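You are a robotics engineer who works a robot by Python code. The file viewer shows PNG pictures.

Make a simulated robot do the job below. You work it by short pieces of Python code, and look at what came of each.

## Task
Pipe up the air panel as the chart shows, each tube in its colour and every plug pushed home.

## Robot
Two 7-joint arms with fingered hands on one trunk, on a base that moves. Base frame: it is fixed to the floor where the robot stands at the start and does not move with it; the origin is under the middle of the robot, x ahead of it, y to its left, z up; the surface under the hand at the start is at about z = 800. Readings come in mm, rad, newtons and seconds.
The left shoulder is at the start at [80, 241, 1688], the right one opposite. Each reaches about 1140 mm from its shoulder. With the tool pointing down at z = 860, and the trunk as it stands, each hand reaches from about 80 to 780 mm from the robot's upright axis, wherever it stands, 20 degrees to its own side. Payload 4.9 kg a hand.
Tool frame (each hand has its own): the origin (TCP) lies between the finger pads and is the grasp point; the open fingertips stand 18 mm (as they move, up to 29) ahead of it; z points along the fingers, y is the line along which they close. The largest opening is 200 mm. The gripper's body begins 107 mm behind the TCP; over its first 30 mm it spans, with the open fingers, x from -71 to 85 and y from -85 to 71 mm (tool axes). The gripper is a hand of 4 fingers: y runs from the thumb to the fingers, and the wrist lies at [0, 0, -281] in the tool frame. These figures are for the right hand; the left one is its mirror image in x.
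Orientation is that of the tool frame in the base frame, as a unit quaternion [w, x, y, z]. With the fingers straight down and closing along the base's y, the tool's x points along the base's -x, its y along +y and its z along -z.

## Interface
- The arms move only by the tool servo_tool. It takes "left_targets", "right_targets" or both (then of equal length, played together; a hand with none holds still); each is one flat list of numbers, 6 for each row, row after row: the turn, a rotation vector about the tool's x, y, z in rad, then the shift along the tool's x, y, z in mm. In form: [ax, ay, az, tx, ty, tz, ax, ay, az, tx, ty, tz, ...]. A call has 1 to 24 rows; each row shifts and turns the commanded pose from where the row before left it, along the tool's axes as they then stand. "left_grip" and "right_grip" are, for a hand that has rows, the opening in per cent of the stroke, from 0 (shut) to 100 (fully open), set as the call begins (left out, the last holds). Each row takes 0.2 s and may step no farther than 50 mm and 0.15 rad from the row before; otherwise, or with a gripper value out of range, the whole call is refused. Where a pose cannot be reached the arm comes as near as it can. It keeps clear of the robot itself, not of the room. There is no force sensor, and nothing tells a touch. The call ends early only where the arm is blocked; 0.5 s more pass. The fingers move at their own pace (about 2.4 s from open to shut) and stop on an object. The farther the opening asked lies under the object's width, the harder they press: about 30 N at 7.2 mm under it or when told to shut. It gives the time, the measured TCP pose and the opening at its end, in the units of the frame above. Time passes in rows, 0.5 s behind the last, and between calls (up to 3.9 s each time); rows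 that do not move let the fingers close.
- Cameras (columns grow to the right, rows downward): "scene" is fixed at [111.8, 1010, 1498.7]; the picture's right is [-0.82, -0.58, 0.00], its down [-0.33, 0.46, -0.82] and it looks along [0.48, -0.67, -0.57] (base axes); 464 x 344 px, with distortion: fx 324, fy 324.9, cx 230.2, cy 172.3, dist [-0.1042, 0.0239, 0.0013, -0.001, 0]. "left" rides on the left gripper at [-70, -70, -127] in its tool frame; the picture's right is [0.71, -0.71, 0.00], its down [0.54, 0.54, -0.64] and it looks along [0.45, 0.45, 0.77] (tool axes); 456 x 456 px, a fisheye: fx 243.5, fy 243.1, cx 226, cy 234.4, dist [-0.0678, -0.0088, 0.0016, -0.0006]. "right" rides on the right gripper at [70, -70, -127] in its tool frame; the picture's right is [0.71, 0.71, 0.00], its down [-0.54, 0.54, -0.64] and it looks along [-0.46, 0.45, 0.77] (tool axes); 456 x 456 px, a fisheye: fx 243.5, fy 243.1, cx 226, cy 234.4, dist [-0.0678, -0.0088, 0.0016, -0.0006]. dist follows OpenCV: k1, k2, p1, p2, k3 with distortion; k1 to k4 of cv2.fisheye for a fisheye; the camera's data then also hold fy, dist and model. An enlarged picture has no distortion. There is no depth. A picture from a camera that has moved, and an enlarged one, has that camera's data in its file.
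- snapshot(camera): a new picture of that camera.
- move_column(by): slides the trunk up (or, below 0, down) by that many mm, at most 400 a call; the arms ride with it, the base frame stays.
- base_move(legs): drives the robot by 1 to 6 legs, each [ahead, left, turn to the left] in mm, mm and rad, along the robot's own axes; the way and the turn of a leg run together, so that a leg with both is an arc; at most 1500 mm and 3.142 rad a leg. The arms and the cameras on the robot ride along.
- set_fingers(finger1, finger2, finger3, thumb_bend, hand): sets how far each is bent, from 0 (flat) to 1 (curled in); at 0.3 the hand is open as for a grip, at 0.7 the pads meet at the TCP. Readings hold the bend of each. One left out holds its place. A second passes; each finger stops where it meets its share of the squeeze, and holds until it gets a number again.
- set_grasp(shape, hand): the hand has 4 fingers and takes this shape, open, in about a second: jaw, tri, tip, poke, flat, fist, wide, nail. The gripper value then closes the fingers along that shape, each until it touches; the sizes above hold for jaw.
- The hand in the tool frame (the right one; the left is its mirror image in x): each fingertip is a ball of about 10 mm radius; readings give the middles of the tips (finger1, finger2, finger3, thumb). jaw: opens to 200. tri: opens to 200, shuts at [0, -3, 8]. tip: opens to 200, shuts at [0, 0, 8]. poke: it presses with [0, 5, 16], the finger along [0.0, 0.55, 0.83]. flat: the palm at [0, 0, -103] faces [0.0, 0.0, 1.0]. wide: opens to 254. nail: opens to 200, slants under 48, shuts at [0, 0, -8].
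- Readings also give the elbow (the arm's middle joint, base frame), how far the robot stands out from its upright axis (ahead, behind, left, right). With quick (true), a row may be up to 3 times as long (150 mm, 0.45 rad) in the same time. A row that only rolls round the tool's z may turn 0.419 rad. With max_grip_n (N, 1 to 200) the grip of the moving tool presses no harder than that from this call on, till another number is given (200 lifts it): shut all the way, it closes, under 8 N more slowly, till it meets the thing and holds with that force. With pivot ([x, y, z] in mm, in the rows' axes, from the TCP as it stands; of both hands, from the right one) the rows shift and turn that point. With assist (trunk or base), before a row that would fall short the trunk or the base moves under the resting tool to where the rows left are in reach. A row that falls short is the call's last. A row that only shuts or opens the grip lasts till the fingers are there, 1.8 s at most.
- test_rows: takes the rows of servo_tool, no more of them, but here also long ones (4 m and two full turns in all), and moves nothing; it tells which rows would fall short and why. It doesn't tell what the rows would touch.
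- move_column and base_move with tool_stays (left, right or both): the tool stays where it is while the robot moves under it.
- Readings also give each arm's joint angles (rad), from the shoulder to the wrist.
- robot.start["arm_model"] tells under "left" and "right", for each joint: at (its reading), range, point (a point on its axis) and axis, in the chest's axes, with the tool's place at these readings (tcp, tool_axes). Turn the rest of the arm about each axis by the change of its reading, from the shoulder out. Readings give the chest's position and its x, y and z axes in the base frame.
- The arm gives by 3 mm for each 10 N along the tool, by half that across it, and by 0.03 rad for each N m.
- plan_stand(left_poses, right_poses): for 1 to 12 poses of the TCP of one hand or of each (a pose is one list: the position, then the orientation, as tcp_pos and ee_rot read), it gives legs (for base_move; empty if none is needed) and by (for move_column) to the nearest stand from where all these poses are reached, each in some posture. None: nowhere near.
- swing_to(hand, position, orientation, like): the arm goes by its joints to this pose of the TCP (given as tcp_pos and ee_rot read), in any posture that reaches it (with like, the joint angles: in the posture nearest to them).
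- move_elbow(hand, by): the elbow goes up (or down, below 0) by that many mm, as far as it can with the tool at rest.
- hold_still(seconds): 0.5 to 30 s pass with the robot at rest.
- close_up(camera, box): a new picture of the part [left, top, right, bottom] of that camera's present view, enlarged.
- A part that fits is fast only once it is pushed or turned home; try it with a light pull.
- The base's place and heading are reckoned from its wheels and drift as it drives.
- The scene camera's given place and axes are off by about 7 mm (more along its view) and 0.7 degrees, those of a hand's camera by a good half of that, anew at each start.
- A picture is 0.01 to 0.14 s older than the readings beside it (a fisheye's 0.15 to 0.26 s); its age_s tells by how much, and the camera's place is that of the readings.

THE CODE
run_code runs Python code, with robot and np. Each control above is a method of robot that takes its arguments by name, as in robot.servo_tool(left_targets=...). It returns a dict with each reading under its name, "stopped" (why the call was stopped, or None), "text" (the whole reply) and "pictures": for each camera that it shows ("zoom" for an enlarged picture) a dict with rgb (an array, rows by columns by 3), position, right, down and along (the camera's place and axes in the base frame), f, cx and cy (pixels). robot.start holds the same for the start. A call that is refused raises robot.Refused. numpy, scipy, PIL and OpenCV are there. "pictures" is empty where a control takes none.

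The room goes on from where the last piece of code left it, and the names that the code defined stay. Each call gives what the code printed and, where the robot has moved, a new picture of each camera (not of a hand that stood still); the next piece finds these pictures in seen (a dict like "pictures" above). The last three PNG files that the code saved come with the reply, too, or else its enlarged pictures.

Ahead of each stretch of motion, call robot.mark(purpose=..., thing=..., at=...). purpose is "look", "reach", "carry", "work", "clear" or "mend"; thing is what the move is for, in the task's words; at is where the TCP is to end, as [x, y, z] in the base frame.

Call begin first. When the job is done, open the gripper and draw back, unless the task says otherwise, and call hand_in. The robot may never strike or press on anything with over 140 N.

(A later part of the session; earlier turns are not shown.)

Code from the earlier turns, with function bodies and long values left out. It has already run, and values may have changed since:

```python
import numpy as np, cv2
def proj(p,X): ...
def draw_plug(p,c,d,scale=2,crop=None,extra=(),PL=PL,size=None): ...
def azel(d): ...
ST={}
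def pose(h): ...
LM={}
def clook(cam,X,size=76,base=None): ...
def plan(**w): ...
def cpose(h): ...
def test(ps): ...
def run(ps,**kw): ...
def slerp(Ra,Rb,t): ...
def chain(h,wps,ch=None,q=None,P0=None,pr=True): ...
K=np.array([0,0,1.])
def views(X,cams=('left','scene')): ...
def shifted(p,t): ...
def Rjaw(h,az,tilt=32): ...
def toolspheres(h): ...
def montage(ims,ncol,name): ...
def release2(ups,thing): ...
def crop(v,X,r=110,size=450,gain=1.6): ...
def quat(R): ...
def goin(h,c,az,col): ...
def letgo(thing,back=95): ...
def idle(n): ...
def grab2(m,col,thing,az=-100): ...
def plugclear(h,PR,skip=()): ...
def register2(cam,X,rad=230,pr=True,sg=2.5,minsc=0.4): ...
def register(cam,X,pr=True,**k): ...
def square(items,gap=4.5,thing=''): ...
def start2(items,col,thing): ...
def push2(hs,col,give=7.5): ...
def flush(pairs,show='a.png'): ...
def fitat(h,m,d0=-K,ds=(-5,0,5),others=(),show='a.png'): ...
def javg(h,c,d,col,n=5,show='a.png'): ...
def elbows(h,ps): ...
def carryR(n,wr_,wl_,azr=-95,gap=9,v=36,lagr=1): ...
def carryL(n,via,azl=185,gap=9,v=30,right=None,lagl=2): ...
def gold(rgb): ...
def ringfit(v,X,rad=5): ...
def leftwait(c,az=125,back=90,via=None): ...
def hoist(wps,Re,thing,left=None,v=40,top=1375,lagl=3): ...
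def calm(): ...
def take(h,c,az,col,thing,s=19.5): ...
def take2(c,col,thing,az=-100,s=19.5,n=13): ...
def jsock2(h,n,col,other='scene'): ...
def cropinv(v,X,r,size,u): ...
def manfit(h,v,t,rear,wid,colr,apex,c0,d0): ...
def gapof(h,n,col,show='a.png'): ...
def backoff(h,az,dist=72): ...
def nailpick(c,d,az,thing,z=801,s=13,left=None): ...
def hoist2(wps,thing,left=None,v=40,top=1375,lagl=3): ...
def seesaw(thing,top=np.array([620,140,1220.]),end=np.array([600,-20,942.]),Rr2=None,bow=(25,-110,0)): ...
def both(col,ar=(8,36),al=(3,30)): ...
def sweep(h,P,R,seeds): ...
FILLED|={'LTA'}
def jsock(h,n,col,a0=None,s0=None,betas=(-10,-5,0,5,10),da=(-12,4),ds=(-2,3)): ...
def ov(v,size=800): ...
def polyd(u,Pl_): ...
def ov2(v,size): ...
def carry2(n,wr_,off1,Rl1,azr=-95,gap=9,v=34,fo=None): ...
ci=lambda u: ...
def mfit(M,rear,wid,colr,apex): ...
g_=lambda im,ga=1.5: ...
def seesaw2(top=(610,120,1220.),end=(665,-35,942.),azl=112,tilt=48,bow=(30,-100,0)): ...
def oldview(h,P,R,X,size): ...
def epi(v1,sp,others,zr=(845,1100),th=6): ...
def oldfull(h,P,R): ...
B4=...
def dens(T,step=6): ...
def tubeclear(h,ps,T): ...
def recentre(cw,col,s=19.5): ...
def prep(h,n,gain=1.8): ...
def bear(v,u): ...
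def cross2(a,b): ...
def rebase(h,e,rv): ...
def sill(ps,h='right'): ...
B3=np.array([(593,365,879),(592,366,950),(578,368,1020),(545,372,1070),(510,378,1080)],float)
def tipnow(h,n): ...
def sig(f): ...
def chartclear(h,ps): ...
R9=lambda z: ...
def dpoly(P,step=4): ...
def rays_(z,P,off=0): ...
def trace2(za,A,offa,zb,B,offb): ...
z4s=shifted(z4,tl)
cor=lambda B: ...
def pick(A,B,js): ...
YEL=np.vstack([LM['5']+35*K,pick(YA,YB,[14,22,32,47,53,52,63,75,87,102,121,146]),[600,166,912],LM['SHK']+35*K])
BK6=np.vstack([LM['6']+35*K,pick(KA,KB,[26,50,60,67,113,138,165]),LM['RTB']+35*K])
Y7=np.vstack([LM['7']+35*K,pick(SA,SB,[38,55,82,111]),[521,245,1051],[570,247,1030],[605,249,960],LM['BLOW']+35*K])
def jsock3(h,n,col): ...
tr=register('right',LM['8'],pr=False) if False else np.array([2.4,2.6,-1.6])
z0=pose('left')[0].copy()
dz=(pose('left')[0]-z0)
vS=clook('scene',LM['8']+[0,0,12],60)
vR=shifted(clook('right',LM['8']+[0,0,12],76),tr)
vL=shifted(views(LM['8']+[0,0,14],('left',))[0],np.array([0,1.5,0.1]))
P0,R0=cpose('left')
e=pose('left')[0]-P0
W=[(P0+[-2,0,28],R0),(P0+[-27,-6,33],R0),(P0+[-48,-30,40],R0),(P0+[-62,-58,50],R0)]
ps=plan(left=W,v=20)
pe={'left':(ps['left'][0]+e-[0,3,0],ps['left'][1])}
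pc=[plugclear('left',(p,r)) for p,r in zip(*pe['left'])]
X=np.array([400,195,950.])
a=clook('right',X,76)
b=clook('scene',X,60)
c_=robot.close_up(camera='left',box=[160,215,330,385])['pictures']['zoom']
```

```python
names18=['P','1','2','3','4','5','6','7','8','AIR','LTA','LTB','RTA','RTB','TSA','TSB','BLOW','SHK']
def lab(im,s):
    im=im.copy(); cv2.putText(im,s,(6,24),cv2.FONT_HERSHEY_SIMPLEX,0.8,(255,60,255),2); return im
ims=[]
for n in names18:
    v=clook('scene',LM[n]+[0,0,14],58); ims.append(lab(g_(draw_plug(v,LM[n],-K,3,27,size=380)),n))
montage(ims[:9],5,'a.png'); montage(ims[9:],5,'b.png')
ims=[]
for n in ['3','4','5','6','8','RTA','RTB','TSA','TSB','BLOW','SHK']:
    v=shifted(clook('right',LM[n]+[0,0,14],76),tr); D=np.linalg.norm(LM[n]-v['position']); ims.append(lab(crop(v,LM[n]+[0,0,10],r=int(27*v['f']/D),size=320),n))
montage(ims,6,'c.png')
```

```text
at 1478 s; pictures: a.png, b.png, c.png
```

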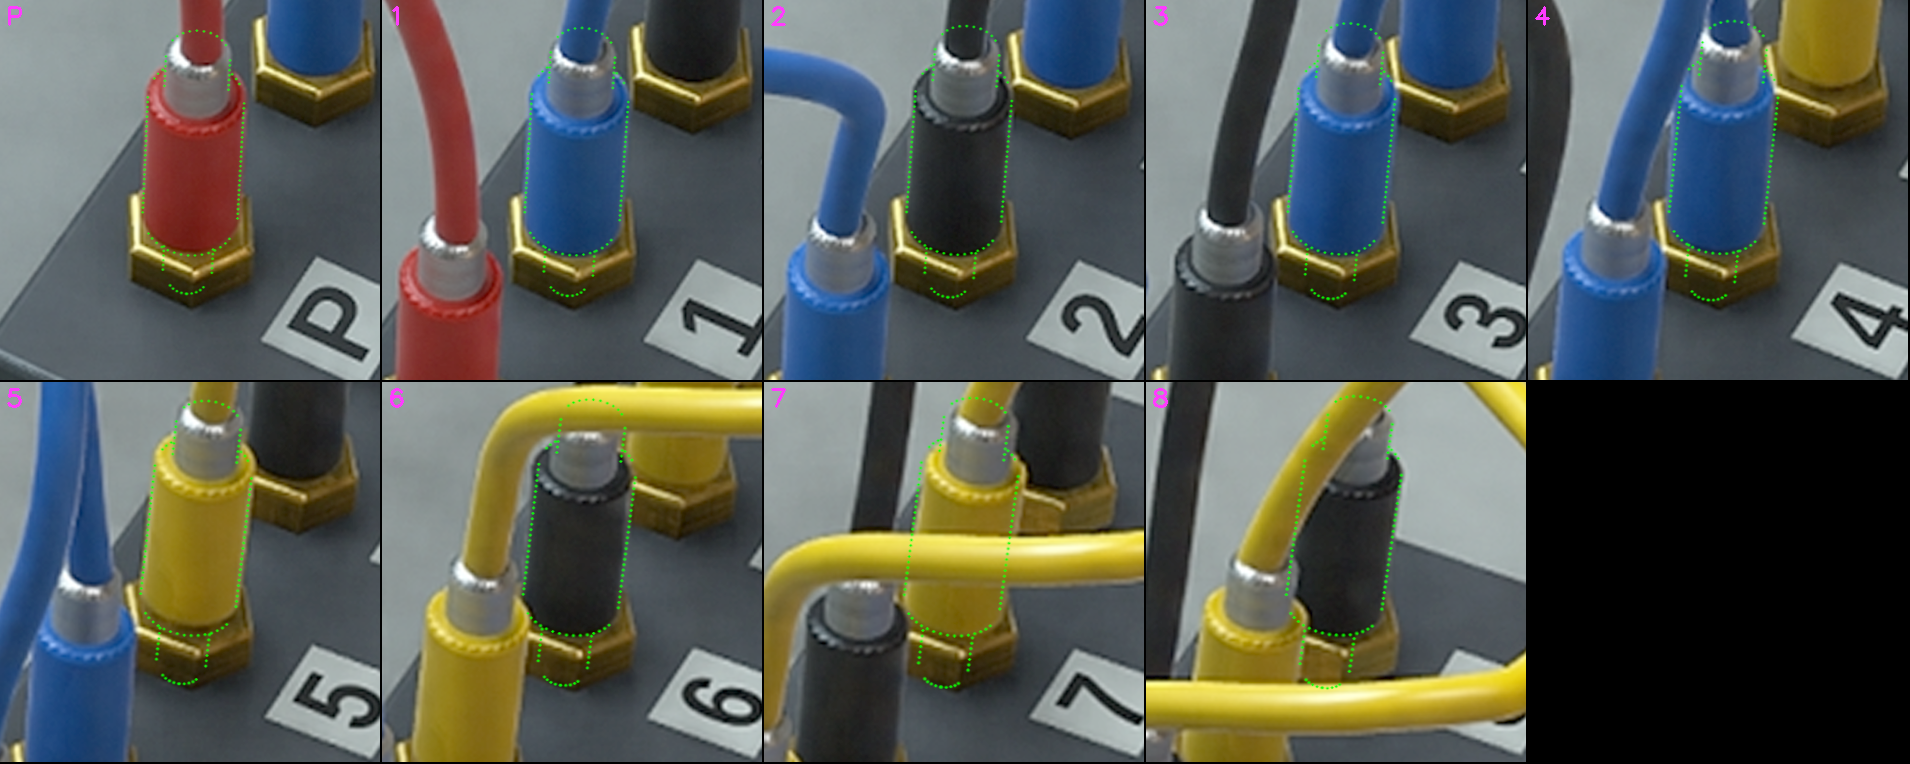

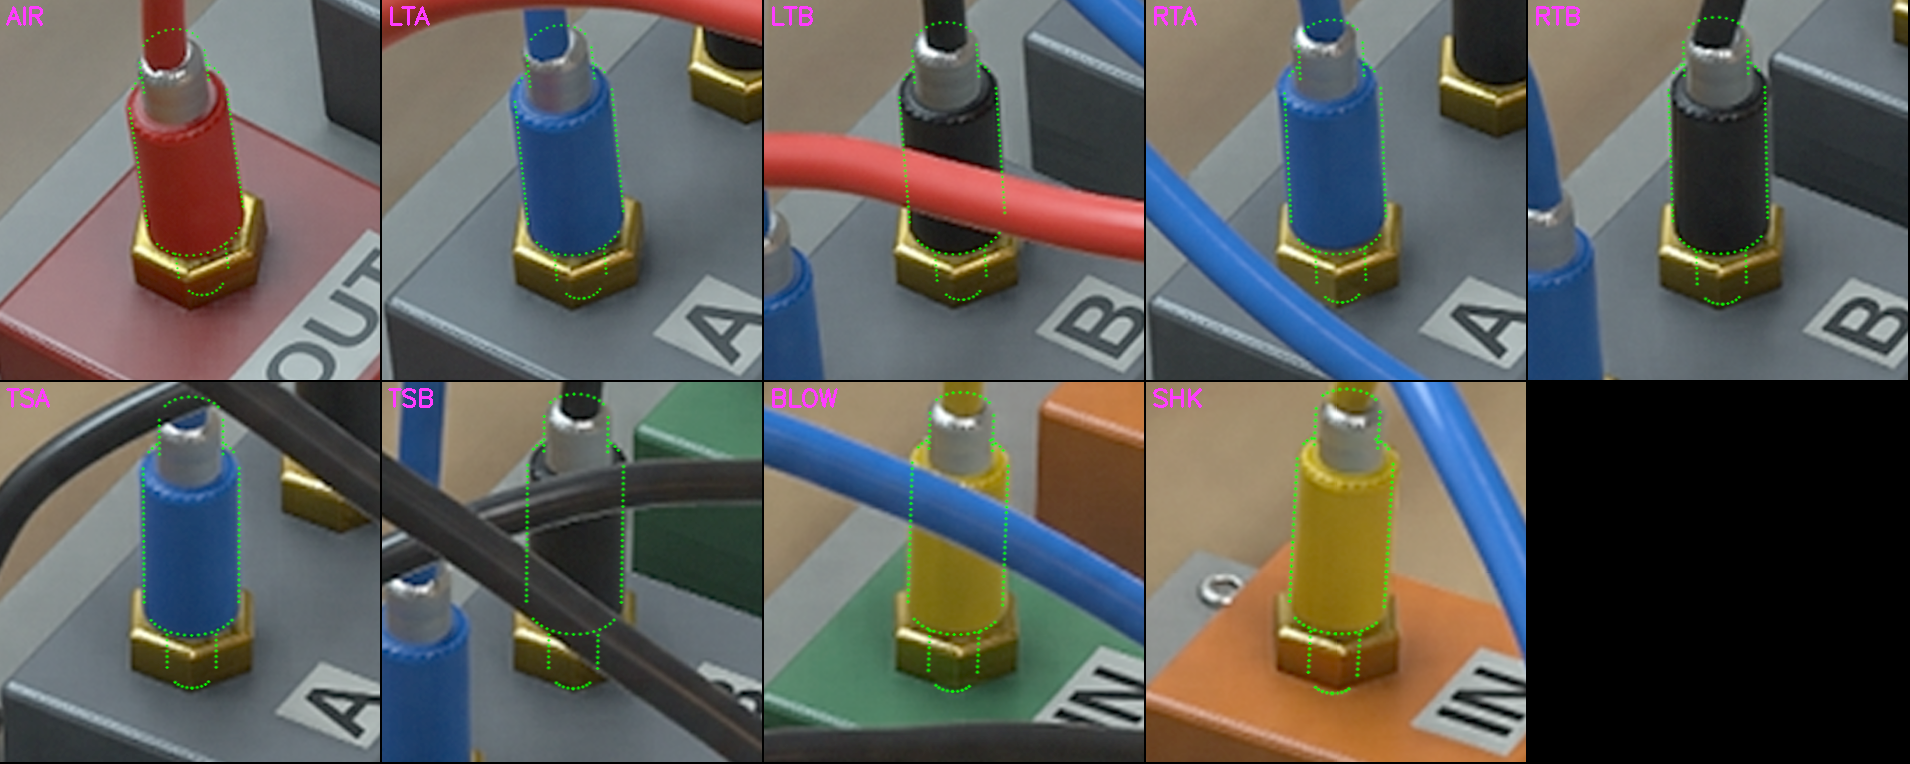

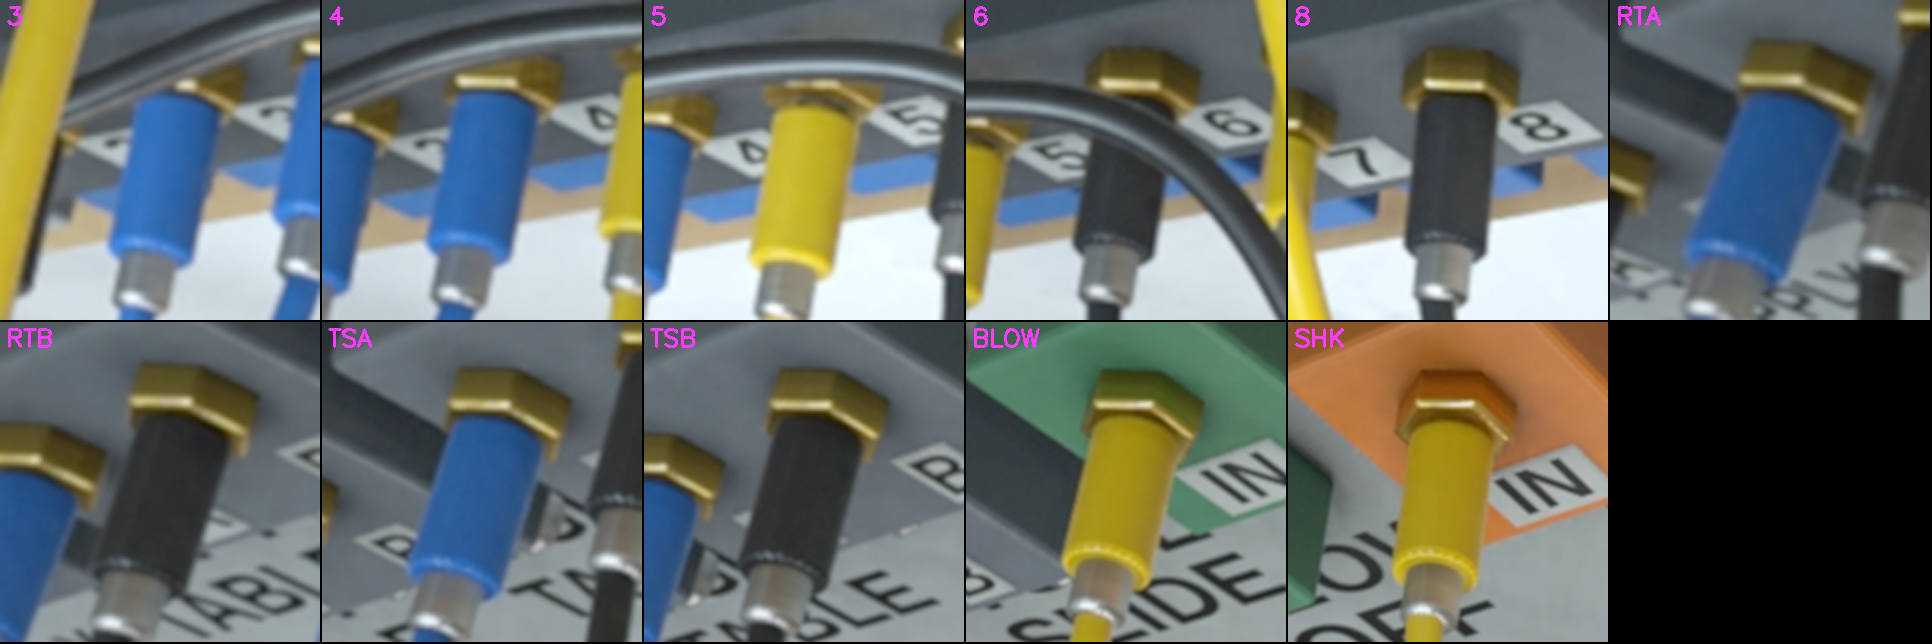

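```python
def big(cam,n,tt=None,size=58,rmm=14,px=460,dz=2):
    v=clook(cam,LM[n]+[0,0,6],size)
    if tt is not None: v=shifted(v,tt)
    D=np.linalg.norm(LM[n]-v['position']); return lab(crop(v,LM[n]+[0,0,dz],r=int(round(rmm*v['f']/D)),size=px),n+' '+cam)
montage([big('scene',n) for n in ['P','1','4','5','LTA','RTA','RTB','TSA']],4,'a.png')
tl=np.array([0,2.5,0.])
montage([big('right',n,tr,76) for n in ['4','5','RTA','RTB']]+[big('left',n,tl,76) for n in ['P','1','4','5']],4,'b.png')
```

```text
at 1478 s; pictures: a.png, b.png
```

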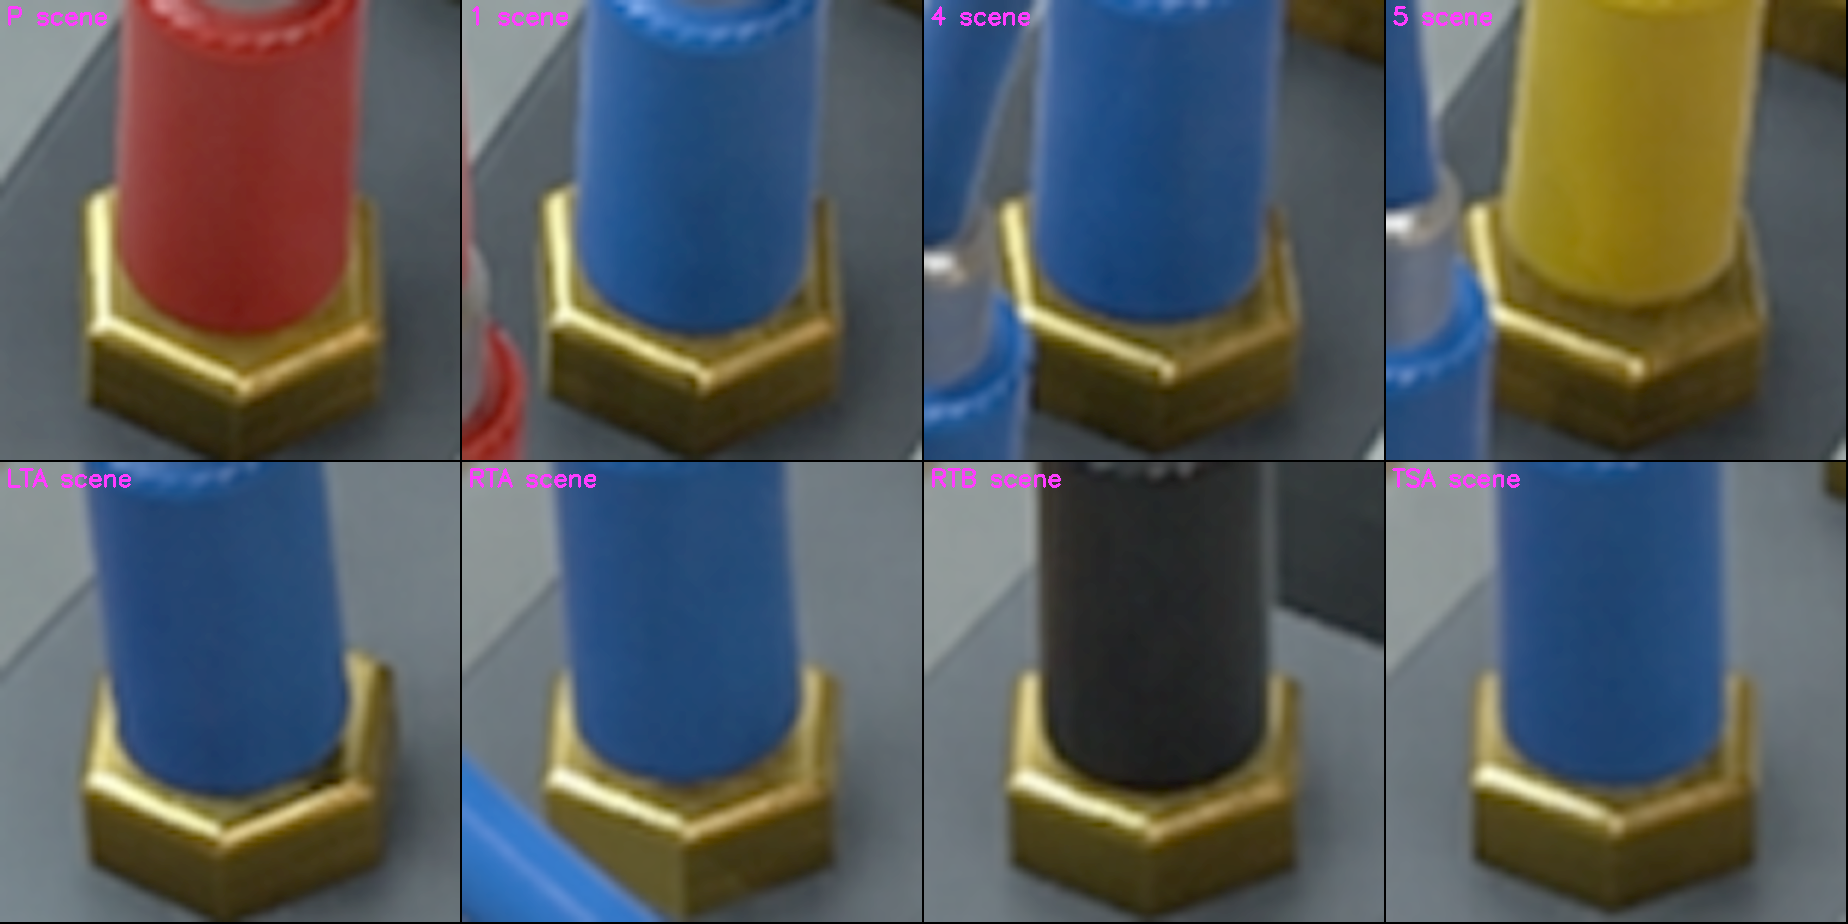

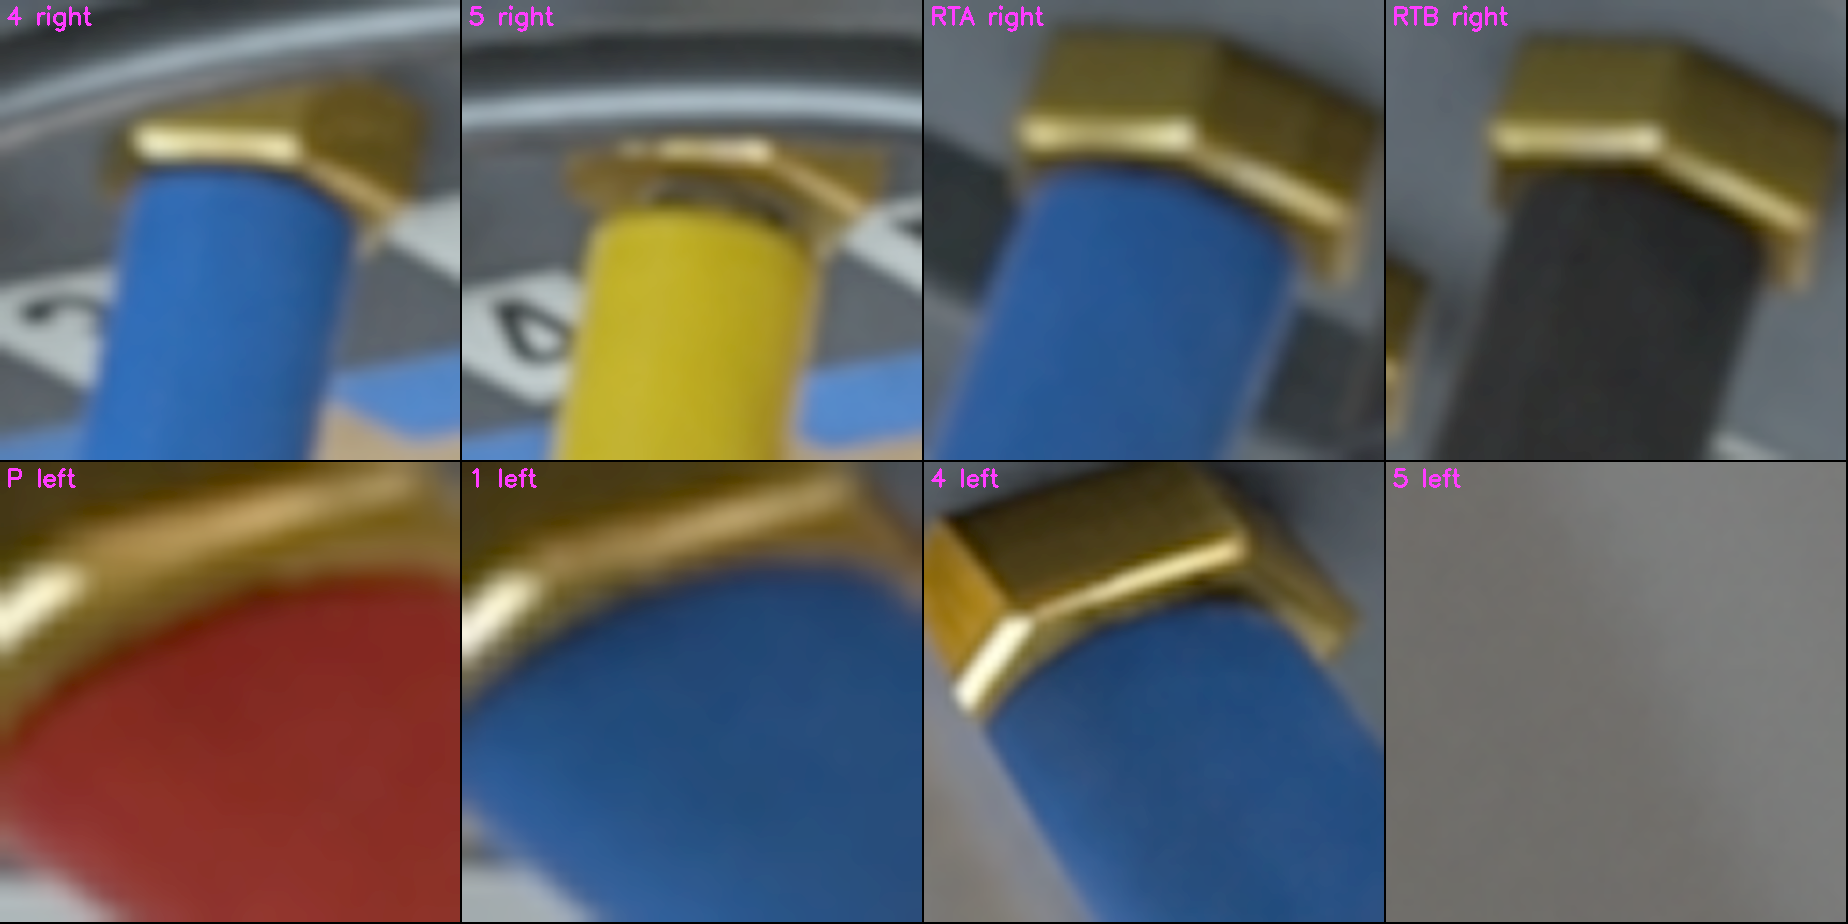

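```python
Pl,Rl=cpose('left'); print(azel(-Rl[:,2]), ST['chest position'])
R5=Rjaw('left',165,10)
g5=lambda z,R=R5: np.r_[LM['5'][:2],z]-R@np.array([0,0,8.])
W=[(np.array([360,190,1000.]),slerp(Rl,R5,0.2)),(np.array([365,270,1045.]),slerp(Rl,R5,0.6)),(g5(1020),R5)]
chain('left',W+[(g5(865),R5)])
ps=plan(left=W,v=32); print(test(ps))
for nm,T in (('Y7',Y7),('YEL',YEL),('BK6',BK6),('B3',B3),('B4',B4)): print(nm,tubeclear('left',ps,T))
print(np.round(B3).astype(int).tolist()); print(np.round(B4).astype(int).tolist())
z2=robot.close_up(camera='scene',box=[215,135,335,255])['pictures']['zoom']; z4=robot.close_up(camera='left',box=[290,190,456,356])['pictures']['zoom']
montage([R9(z2),R9(z4)],2,'b.png')
```

```text
(154.9, 87.5) [-4.1, 189.5, 1492.5]
left [ 360.  190. 1000.] q [ 0.51  1.2  -2.    2.33  0.94 -1.54  1.18] worst 0.0 marg 0.24 elbow [ 447.  595. 1315.] wrist [ 341.  196. 1280.]
left [ 365.  270. 1045.] q [ 0.69  1.37 -2.05  2.51  0.95 -1.47  1.02] worst 0.0 marg 0.05 elbow [ 430.  676. 1388.] wrist [ 332.  278. 1324.]
left [ 415.  353. 1028.] q [ 0.92  1.49 -2.15  2.48  0.87 -1.28  0.66] worst 0.0 marg 0.06 elbow [ 367.  760. 1434.] wrist [ 368.  366. 1304.]
left [415. 353. 873.] q [ 0.94  1.23 -2.37  2.21  0.6  -1.19  0.58] worst 0.0 marg 0.14 elbow [ 335.  745. 1316.] wrist [ 368.  366. 1149.]
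every row is in reach
Y7 [12, 12, 22, 34, 39, 39, 45, 42, 45, 51, 54]
YEL [19, 32, 52, 67, 74, 79, 76, 63, 56, 54, 52]
BK6 [27, 38, 57, 72, 78, 79, 77, 74, 66, 59, 57]
B3 [165, 165, 169, 162, 149, 125, 105, 85, 61, 40, 31]
B4 [152, 158, 169, 178, 176, 160, 138, 114, 87, 64, 50]
[[593, 365, 879], [592, 366, 950], [578, 368, 1020], [545, 372, 1070], [510, 378, 1080]]
[[413, 391, 879], [416, 396, 910], [421, 403, 940], [431, 418, 977], [452, 433, 1006], [480, 453, 1025], [518, 480, 1037], [552, 513, 1040], [578, 532, 1029]]
at 1478 s; pictures: scene, b.png
```

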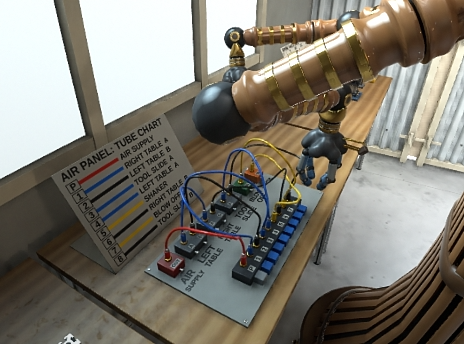

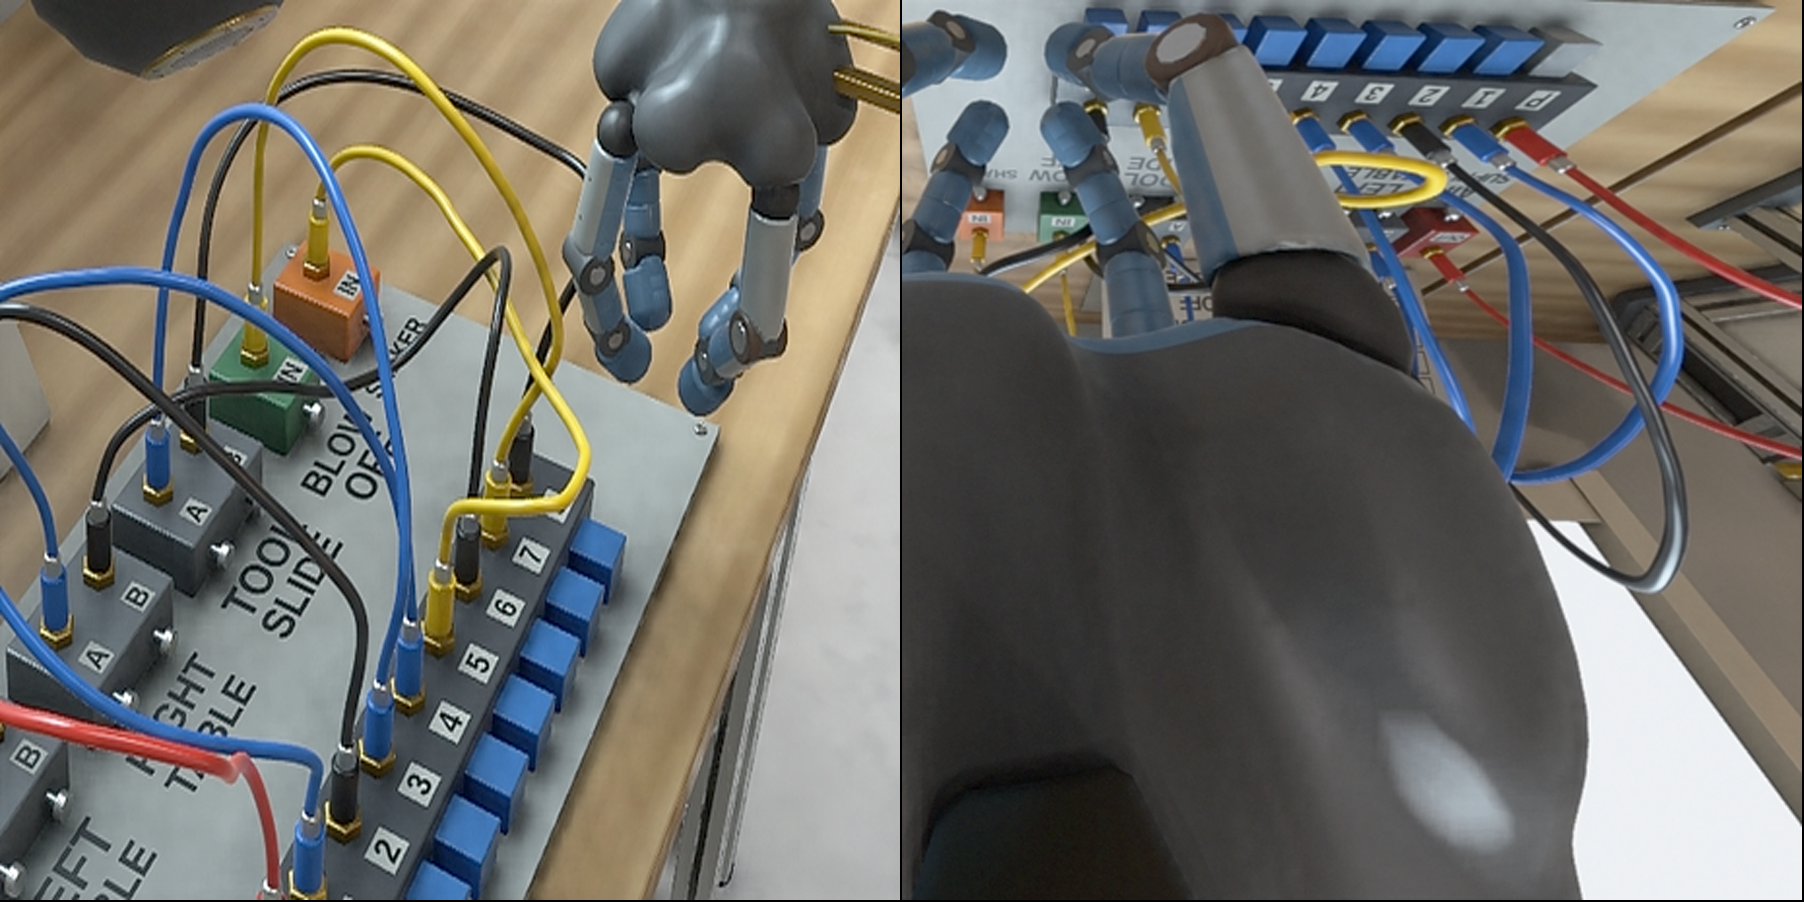

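```python
B3=np.vstack([B3,[[470,392,1065],[440,408,1025],[420,422,960],[410,429,879]]]) if len(B3)==5 else B3
W=[(np.array([358,188,975.]),slerp(Rl,R5,0.15)),(np.array([362,265,1012.]),slerp(Rl,R5,0.55)),(g5(992)+[-8,0,0],R5)]
ps=plan(left=W,v=32); print(test(ps)); chain('left',W); ok=True
for nm,T in (('Y7',Y7),('YEL',YEL),('BK6',BK6),('B3',B3),('B4',B4)): cl=tubeclear('left',ps,T); print(nm,cl); ok&=min(cl)>-5
if ok:
    robot.mark(purpose='mend',thing='yellow tube 5-SHAKER: plug in port 5 stands 2 mm proud',at=g5(866).tolist()); run(ps)
    z2=robot.close_up(camera='scene',box=[215,135,335,255])['pictures']['zoom']; z4=robot.close_up(camera='left',box=[140,70,330,260])['pictures']['zoom']
    z5=robot.close_up(camera='right',box=[130,220,250,340])['pictures']['zoom']
    montage([R9(z2),R9(z4)],2,'b.png'); montage([R9(z5)],1,'c.png')
```

```text
every row is in reach
left [358. 188. 975.] q [ 0.51  1.16 -2.04  2.29  0.9  -1.52  1.18] worst 0.0 marg 0.27 elbow [ 440.  594. 1300.] wrist [ 341.  193. 1255.]
left [ 362.  265. 1012.] q [ 0.68  1.32 -2.11  2.46  0.88 -1.46  1.03] worst 0.0 marg 0.1 elbow [ 426.  670. 1363.] wrist [ 331.  273. 1291.]
left [ 407.  353. 1000.] q [ 0.91  1.45 -2.22  2.46  0.8  -1.26  0.69] worst 0.0 marg 0.1 elbow [ 368.  756. 1418.] wrist [ 360.  366. 1276.]
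Y7 [12, 12, 23, 28, 27, 30, 24, 29, 37, 43]
YEL [19, 32, 51, 58, 52, 51, 35, 25, 26, 26]
BK6 [27, 39, 57, 64, 60, 51, 46, 38, 33, 34]
B3 [155, 157, 157, 146, 117, 88, 63, 33, 7, -6]
B4 [152, 158, 168, 168, 149, 125, 101, 74, 50, 39]
at 1478 s; pictures: scene
```

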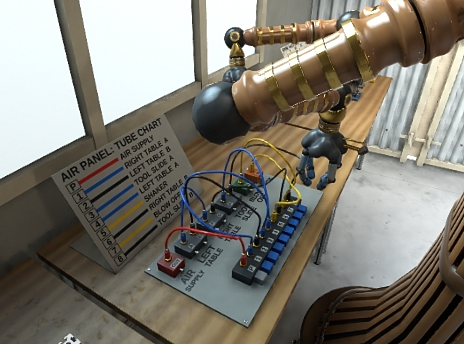

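```python
BA=[(1350,428),(1385,425),(1405,445),(1395,500),(1370,580),(1335,645),(1290,715),(1215,778)]
BB=[(380,690),(395,630),(407,560),(402,470),(385,360),(355,240),(315,140),(260,106),(210,130),(175,230),(160,400)]
print(proj(z2,LM['3']+34*K)*[900/464,900/348])
Xa,D=trace2(z4s,BA,902,z2,cor(BB),0)
for i in range(len(BA)):
    js=[j for j in range(D.shape[1]) if D[i,j]<6 and D[i,j]<=D[i,max(0,j-1)] and D[i,j]<=D[i,min(D.shape[1]-1,j+1)]]
    print('  ',BA[i],[(j,Xa[i,j].round().astype(int).tolist(),round(D[i,j],1)) for j in js])
```

```text
[385.40495722 672.399155  ]
   (1350, 428) [(12, [404, 431, 904], np.float64(0.1))]
   (1385, 425) [(19, [400, 436, 923], np.float64(0.2))]
   (1405, 445) [(37, [400, 430, 952], np.float64(0.3))]
   (1395, 500) [(58, [412, 420, 978], np.float64(0.5))]
   (1370, 580) [(86, [431, 406, 1008], np.float64(0.5))]
   (1335, 645) [(106, [451, 393, 1026], np.float64(0.2))]
   (1290, 715) [(129, [478, 377, 1044], np.float64(0.1)), (222, [541, 427, 987], np.float64(0.3))]
   (1215, 778) [(153, [527, 354, 1046], np.float64(0.5)), (180, [561, 371, 1022], np.float64(0.2))]
at 1478 s; pictures: none, as the robot has not moved
```

```python
B3=np.array([[410,429,879],[404,431,904],[400,436,923],[400,430,952],[412,420,978],[431,406,1008],[451,393,1026],[478,377,1044],[520,362,1050],[561,366,1022],[592,366,950],[593,365,879]],float)
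R5=Rjaw('left',165,14)
g5=lambda z: np.r_[LM['5'][:2],z]-R5@np.array([0,0,8.])
W=[(np.array([358,188,975.]),slerp(Rl,R5,0.15)),(np.array([362,265,1008.]),slerp(Rl,R5,0.55)),(g5(986)+[-8,0,0],R5)]
ps=plan(left=W,v=32); print(test(ps)); chain('left',W); ok=True
for nm,T in (('Y7',Y7),('YEL',YEL),('BK6',BK6),('B3',B3),('B4',B4)): cl=tubeclear('left',ps,T); print(nm,cl); ok&=min(cl)>-3
if ok:
    robot.mark(purpose='mend',thing='yellow tube 5-SHAKER: plug in port 5 stands 2 mm proud',at=g5(866).tolist()); run(ps)
    z2=robot.close_up(camera='scene',box=[215,135,335,255])['pictures']['zoom']; z4=robot.close_up(camera='left',box=[140,70,330,260])['pictures']['zoom']
    z5=robot.close_up(camera='right',box=[130,220,250,340])['pictures']['zoom']
    montage([R9(z2),R9(z4)],2,'b.png'); montage([R9(z5)],1,'c.png')
```

```text
every row is in reach
left [358. 188. 975.] q [ 0.51  1.16 -2.04  2.3   0.89 -1.52  1.19] worst 0.0 marg 0.27 elbow [ 440.  593. 1300.] wrist [ 338.  194. 1255.]
left [ 362.  265. 1008.] q [ 0.67  1.32 -2.14  2.48  0.81 -1.46  1.06] worst 0.0 marg 0.09 elbow [ 426.  668. 1361.] wrist [ 320.  274. 1285.]
left [407. 354. 994.] q [ 0.91  1.45 -2.28  2.48  0.66 -1.25  0.75] worst 0.0 marg 0.08 elbow [ 365.  758. 1414.] wrist [ 341.  371. 1266.]
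Y7 [12, 12, 23, 29, 26, 28, 23, 29, 37, 42]
YEL [19, 32, 51, 57, 49, 48, 31, 19, 22, 21]
BK6 [27, 39, 58, 64, 58, 49, 43, 35, 30, 31]
B3 [145, 150, 145, 135, 110, 84, 61, 35, 11, -2]
B4 [152, 158, 168, 168, 148, 123, 99, 72, 49, 36]
left at [405.6 355.4 992. ] err [-1.1  1.8 -1.8] [-4. -2.  0.] q [0.897, 1.468, -2.286, 2.498, 0.648, -1.244, 0.784] t 1480.2
at 1480 s; pictures: scene, left, b.png, c.png
```

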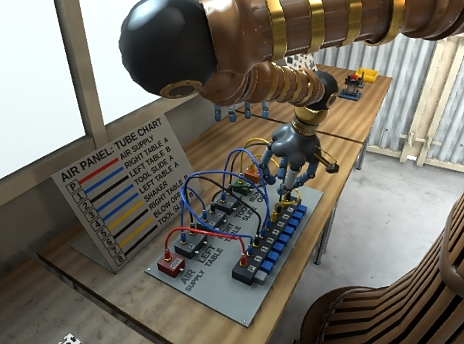

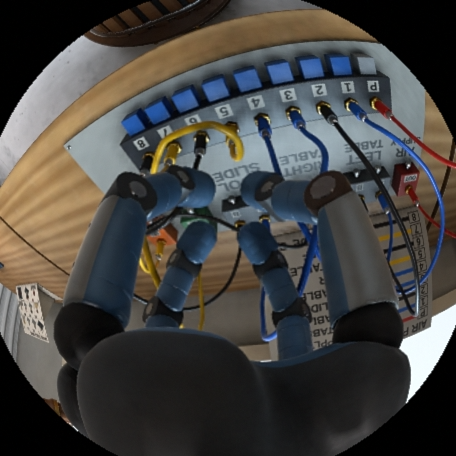

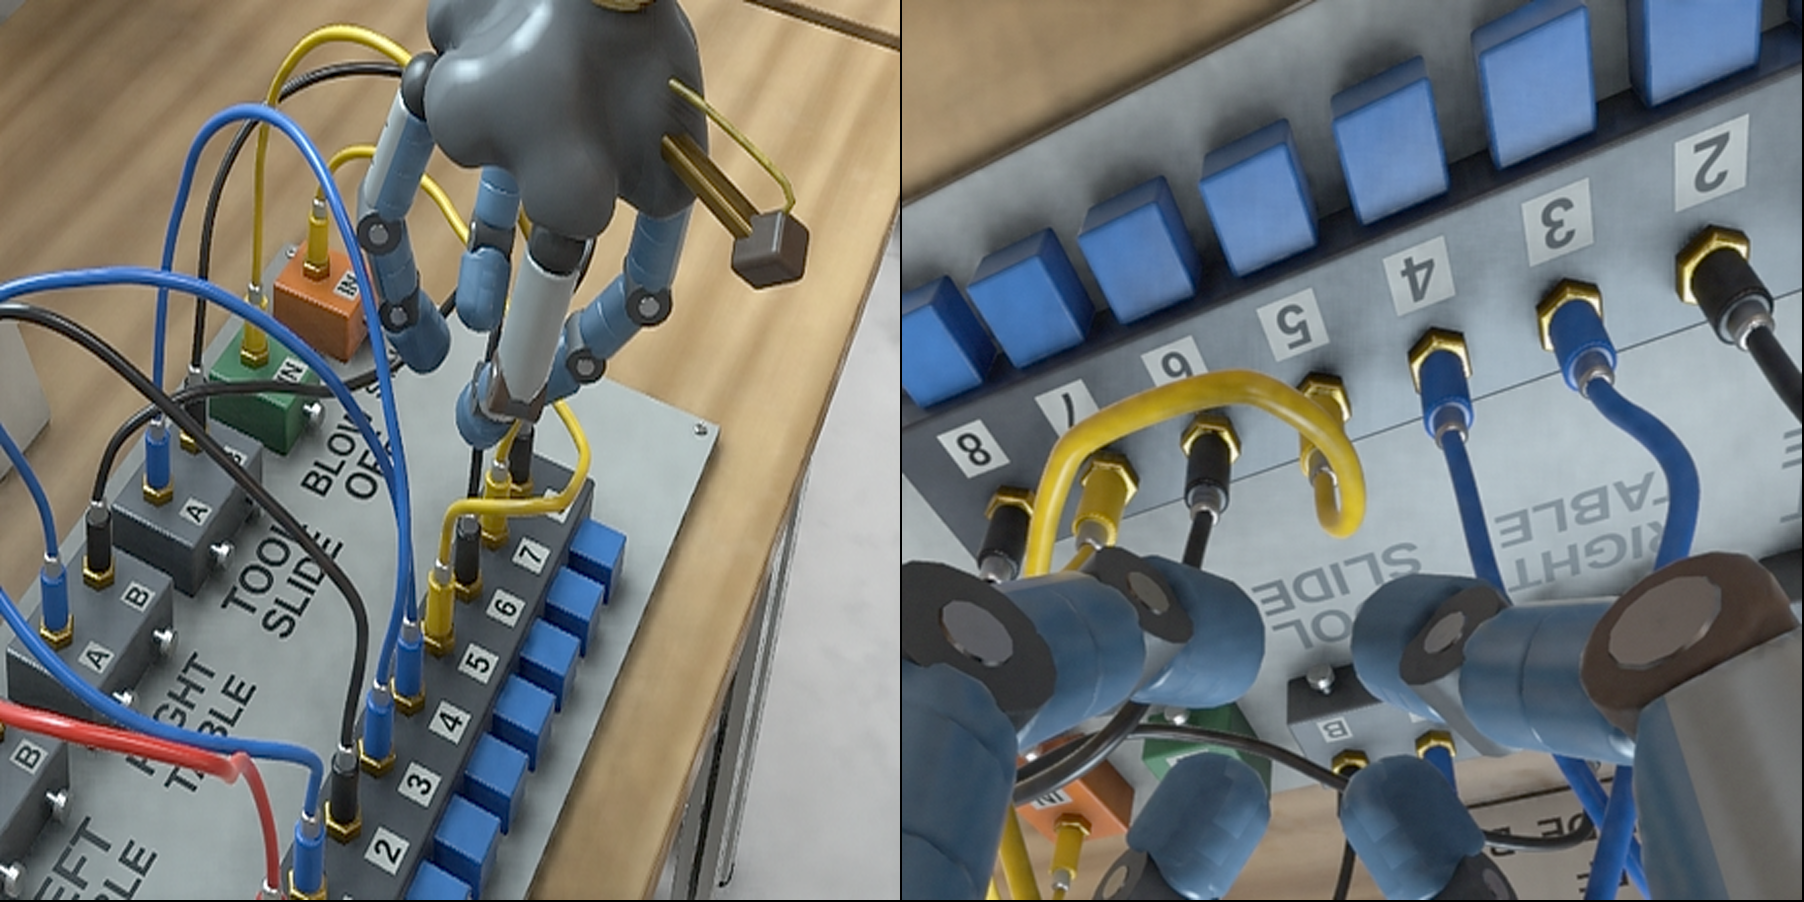

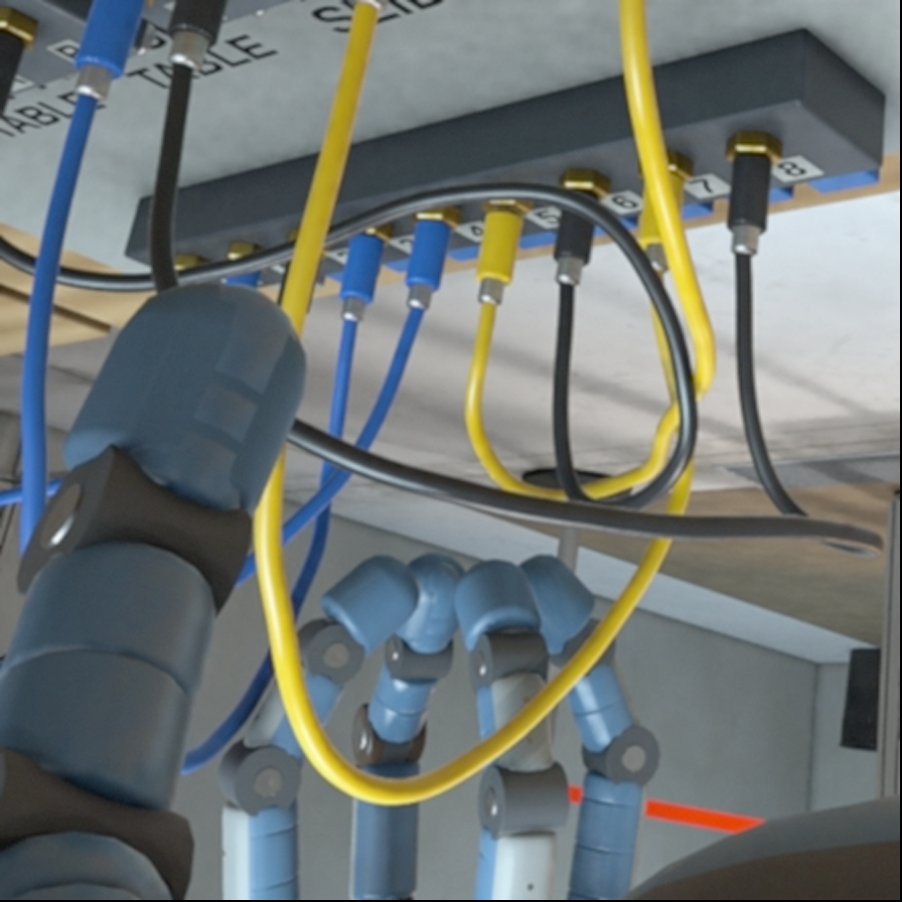

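```python
tl=register('left',LM['5']) 
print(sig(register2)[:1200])
for n in('4','5','6','7','3'): print(n,(proj(z4,LM[n]+34.5*K+np.array([0,2.3,0]))*900/456+[902,0]).round())
tl=np.array([0,2.3,0.]); z4s=shifted(z4,tl)
A=[(1327,515),(1340,528),(1355,505),(1345,455),(1310,415),(1270,390),(1230,383),(1180,395),(1120,415),(1070,445),(1045,510),(1040,575)]
B=[(442,565),(446,525),(460,508),(500,505),(550,505),(575,490),(585,455),(565,415),(545,380),(520,330),(495,270)]
C=[(487,305),(478,360),(473,410),(485,455),(515,485),(560,494),(600,490),(640,475),(660,450),(675,415),(700,385)]
z5s=shifted(z5,tr)
for zb,BB_ in((z2,cor(B)),(z5s,C)):
    Xa,D=trace2(z4s,A,902,zb,BB_,0); print()
    for i in range(len(A)):
        js=[j for j in range(D.shape[1]) if D[i,j]<5 and D[i,j]<=D[i,max(0,j-1)] and D[i,j]<=D[i,min(D.shape[1]-1,j+1)]]
        print('  ',A[i],[(j,Xa[i,j].round().astype(int).tolist(),float(round(D[i,j],1))) for j in js])
```

```text
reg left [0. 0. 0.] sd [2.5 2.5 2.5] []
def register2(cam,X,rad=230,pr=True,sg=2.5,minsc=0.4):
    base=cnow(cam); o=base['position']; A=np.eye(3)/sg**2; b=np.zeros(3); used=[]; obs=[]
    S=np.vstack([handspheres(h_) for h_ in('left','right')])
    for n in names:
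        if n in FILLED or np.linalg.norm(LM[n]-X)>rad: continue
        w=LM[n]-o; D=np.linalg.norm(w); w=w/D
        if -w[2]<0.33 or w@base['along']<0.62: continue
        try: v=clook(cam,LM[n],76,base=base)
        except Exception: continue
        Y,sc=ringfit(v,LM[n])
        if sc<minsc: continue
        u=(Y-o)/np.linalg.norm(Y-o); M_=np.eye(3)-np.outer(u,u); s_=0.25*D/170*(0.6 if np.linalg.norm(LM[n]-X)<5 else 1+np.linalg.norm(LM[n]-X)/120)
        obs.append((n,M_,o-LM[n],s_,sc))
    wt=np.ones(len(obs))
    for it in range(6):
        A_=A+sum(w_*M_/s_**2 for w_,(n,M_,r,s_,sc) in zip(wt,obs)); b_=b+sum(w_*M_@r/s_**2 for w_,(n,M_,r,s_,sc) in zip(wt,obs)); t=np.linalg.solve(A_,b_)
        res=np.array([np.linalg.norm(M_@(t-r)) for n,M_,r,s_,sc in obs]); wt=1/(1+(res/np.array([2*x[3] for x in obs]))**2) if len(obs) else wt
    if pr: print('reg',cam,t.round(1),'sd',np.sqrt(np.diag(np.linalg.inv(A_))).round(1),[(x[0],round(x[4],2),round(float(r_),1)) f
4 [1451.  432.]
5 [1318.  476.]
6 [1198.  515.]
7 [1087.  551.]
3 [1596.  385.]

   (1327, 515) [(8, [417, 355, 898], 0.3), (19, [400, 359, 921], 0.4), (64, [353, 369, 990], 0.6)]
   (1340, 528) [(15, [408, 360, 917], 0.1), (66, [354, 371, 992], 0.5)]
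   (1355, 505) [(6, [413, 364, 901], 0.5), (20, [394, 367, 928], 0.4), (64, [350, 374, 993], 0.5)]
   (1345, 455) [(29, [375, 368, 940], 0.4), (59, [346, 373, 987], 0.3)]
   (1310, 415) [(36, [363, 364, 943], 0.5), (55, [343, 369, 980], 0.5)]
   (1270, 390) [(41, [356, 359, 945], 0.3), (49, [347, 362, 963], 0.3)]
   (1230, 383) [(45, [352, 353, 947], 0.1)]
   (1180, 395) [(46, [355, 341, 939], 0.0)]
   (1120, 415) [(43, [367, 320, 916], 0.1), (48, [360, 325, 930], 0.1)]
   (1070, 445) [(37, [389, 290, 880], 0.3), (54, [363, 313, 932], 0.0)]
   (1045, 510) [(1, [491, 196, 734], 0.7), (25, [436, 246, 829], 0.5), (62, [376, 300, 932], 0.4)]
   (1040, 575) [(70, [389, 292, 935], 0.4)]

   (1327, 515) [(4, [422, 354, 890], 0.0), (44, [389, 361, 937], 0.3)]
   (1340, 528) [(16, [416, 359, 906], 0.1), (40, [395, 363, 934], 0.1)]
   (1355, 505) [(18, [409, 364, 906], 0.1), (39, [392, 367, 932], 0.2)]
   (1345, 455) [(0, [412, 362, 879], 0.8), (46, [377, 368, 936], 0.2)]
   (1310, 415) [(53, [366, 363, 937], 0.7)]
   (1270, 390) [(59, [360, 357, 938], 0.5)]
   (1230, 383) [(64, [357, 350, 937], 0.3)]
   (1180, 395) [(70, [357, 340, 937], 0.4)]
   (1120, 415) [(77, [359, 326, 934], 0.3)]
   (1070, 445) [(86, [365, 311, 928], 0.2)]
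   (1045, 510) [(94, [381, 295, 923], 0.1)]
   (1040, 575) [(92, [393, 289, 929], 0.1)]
at 1480 s; pictures: none, as the robot has not moved
```

```python
YEL=np.array([[417,353,881],[416,356,900],[408,361,917],[393,366,931],[376,368,938],[364,363,940],[358,358,941],[355,350,940],[356,340,938],[360,325,932],[364,312,930],[378,298,930],[391,290,933],[414,267,940],[446,240,944],[486,212,944],[551,184,937],[600,166,912],[612,165,879]],float)
print(ST['left_fingertips']); St=toolspheres('left'); print(len(St)); print(St[St[:,2]>-70].round().astype(int).tolist())
def tipcl(P_,R_,T):
    F=P_+np.array(ST['left_fingertips'])@R_.T; return np.linalg.norm(F[:,None]-dens(T)[None],axis=-1).min()-13
for az in(155,160,165,170,175):
  for off in((0,0),(4,0),(0,4),(4,4),(8,3)):
    R=Rjaw('left',az,14); zs=np.arange(960,880,-4)
    Ps=[np.r_[LM['5'][:2]+tl[:2]*0+off,z]-R@np.array([0,0,8.]) for z in zs]
    print(az,off,[int(min(tipcl(p,R,T) for p in Ps)) for T in(YEL,B4,BK6)],end=' | ')
  Pf=np.r_[LM['5'][:2],863]-R@np.array([0,0,8.]); print('final plugclear',plugclear('left',(Pf,R),skip=('5',)),[tubeclear('left',{'left':([Pf],[R])},T) for T in(YEL,B4,B3,BK6)])
```

```text
[[-26.0, 0.3, 8.1], [-0.4, 26.7, 9.1], [25.7, 0.7, 7.5], [0.0, -26.1, 8.0]]
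90
[[-27, -3, 6, 10], [-33, -3, -2, 10], [-39, -3, -10, 10], [-45, -2, -18, 10], [-27, 3, 6, 10], [-33, 3, -2, 10], [-39, 3, -10, 10], [-45, 4, -18, 10], [-45, 1, -18, 12], [-49, 1, -24, 12], [-54, 1, -31, 12], [-58, 1, -37, 12], [-62, 1, -44, 12], [-67, 1, -50, 12], [-67, 1, -50, 12], [-64, 1, -62, 12], [-3, 28, 7, 10], [-4, 34, -1, 10], [-4, 40, -10, 10], [-4, 45, -18, 10], [3, 28, 7, 10], [2, 34, -1, 10], [2, 40, -10, 10], [2, 45, -18, 10], [-1, 45, -18, 12], [-1, 50, -24, 12], [-1, 54, -31, 12], [-1, 58, -37, 12], [-1, 63, -44, 12], [-1, 67, -50, 12], [-1, 67, -50, 12], [-1, 65, -62, 12], [27, 4, 5, 10], [33, 4, -2, 10], [39, 4, -10, 10], [44, 4, -18, 10], [27, -2, 5, 10], [33, -2, -2, 10], [39, -2, -10, 10], [45, -2, -18, 10], [44, 1, -18, 12], [49, 1, -24, 12], [53, 1, -31, 12], [58, 2, -37, 12], [62, 2, -44, 12], [67, 2, -50, 12], [67, 2, -50, 12], [64, 2, -62, 12], [3, -28, 6, 10], [3, -33, -2, 10], [3, -39, -10, 10], [3, -45, -18, 10], [-3, -28, 6, 10], [-3, -33, -2, 10], [-3, -39, -10, 10], [-3, -45, -18, 10], [0, -45, -18, 12], [0, -49, -24, 12], [0, -54, -31, 12], [0, -58, -37, 12], [0, -62, -44, 12], [0, -67, -50, 12], [0, -67, -50, 12], [0, -64, -62, 12]]
155 (0, 0) [2, 1, 1] | 155 (4, 0) [3, 0, 2] | 155 (0, 4) [4, -2, 5] | 155 (4, 4) [3, -3, 6] | 155 (8, 3) [3, -1, 7] | final plugclear -8.6 [[0], [-1], [-11], [-10]]
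160 (0, 0) [1, 3, 2] | 160 (4, 0) [2, 1, 4] | 160 (0, 4) [5, 0, 6] | 160 (4, 4) [4, -2, 8] | 160 (8, 3) [4, -1, 9] | final plugclear -5.9 [[0], [1], [-10], [-11]]
165 (0, 0) [0, 4, 4] | 165 (4, 0) [0, 3, 7] | 165 (0, 4) [3, 1, 8] | 165 (4, 4) [4, 0, 10] | 165 (8, 3) [4, 0, 11] | final plugclear -3.6 [[-1], [4], [-9], [-10]]
170 (0, 0) [-2, 6, 6] | 170 (4, 0) [0, 4, 9] | 170 (0, 4) [1, 3, 10] | 170 (4, 4) [3, 1, 12] | 170 (8, 3) [3, 0, 14] | final plugclear -1.0 [[-2], [7], [-7], [-7]]
175 (0, 0) [-3, 8, 8] | 175 (4, 0) [-2, 6, 11] | 175 (0, 4) [0, 5, 12] | 175 (4, 4) [1, 3, 14] | 175 (8, 3) [1, 2, 14] | final plugclear 1.2 [[-3], [8], [-6], [-3]]
at 1480 s; pictures: none, as the robot has not moved
```

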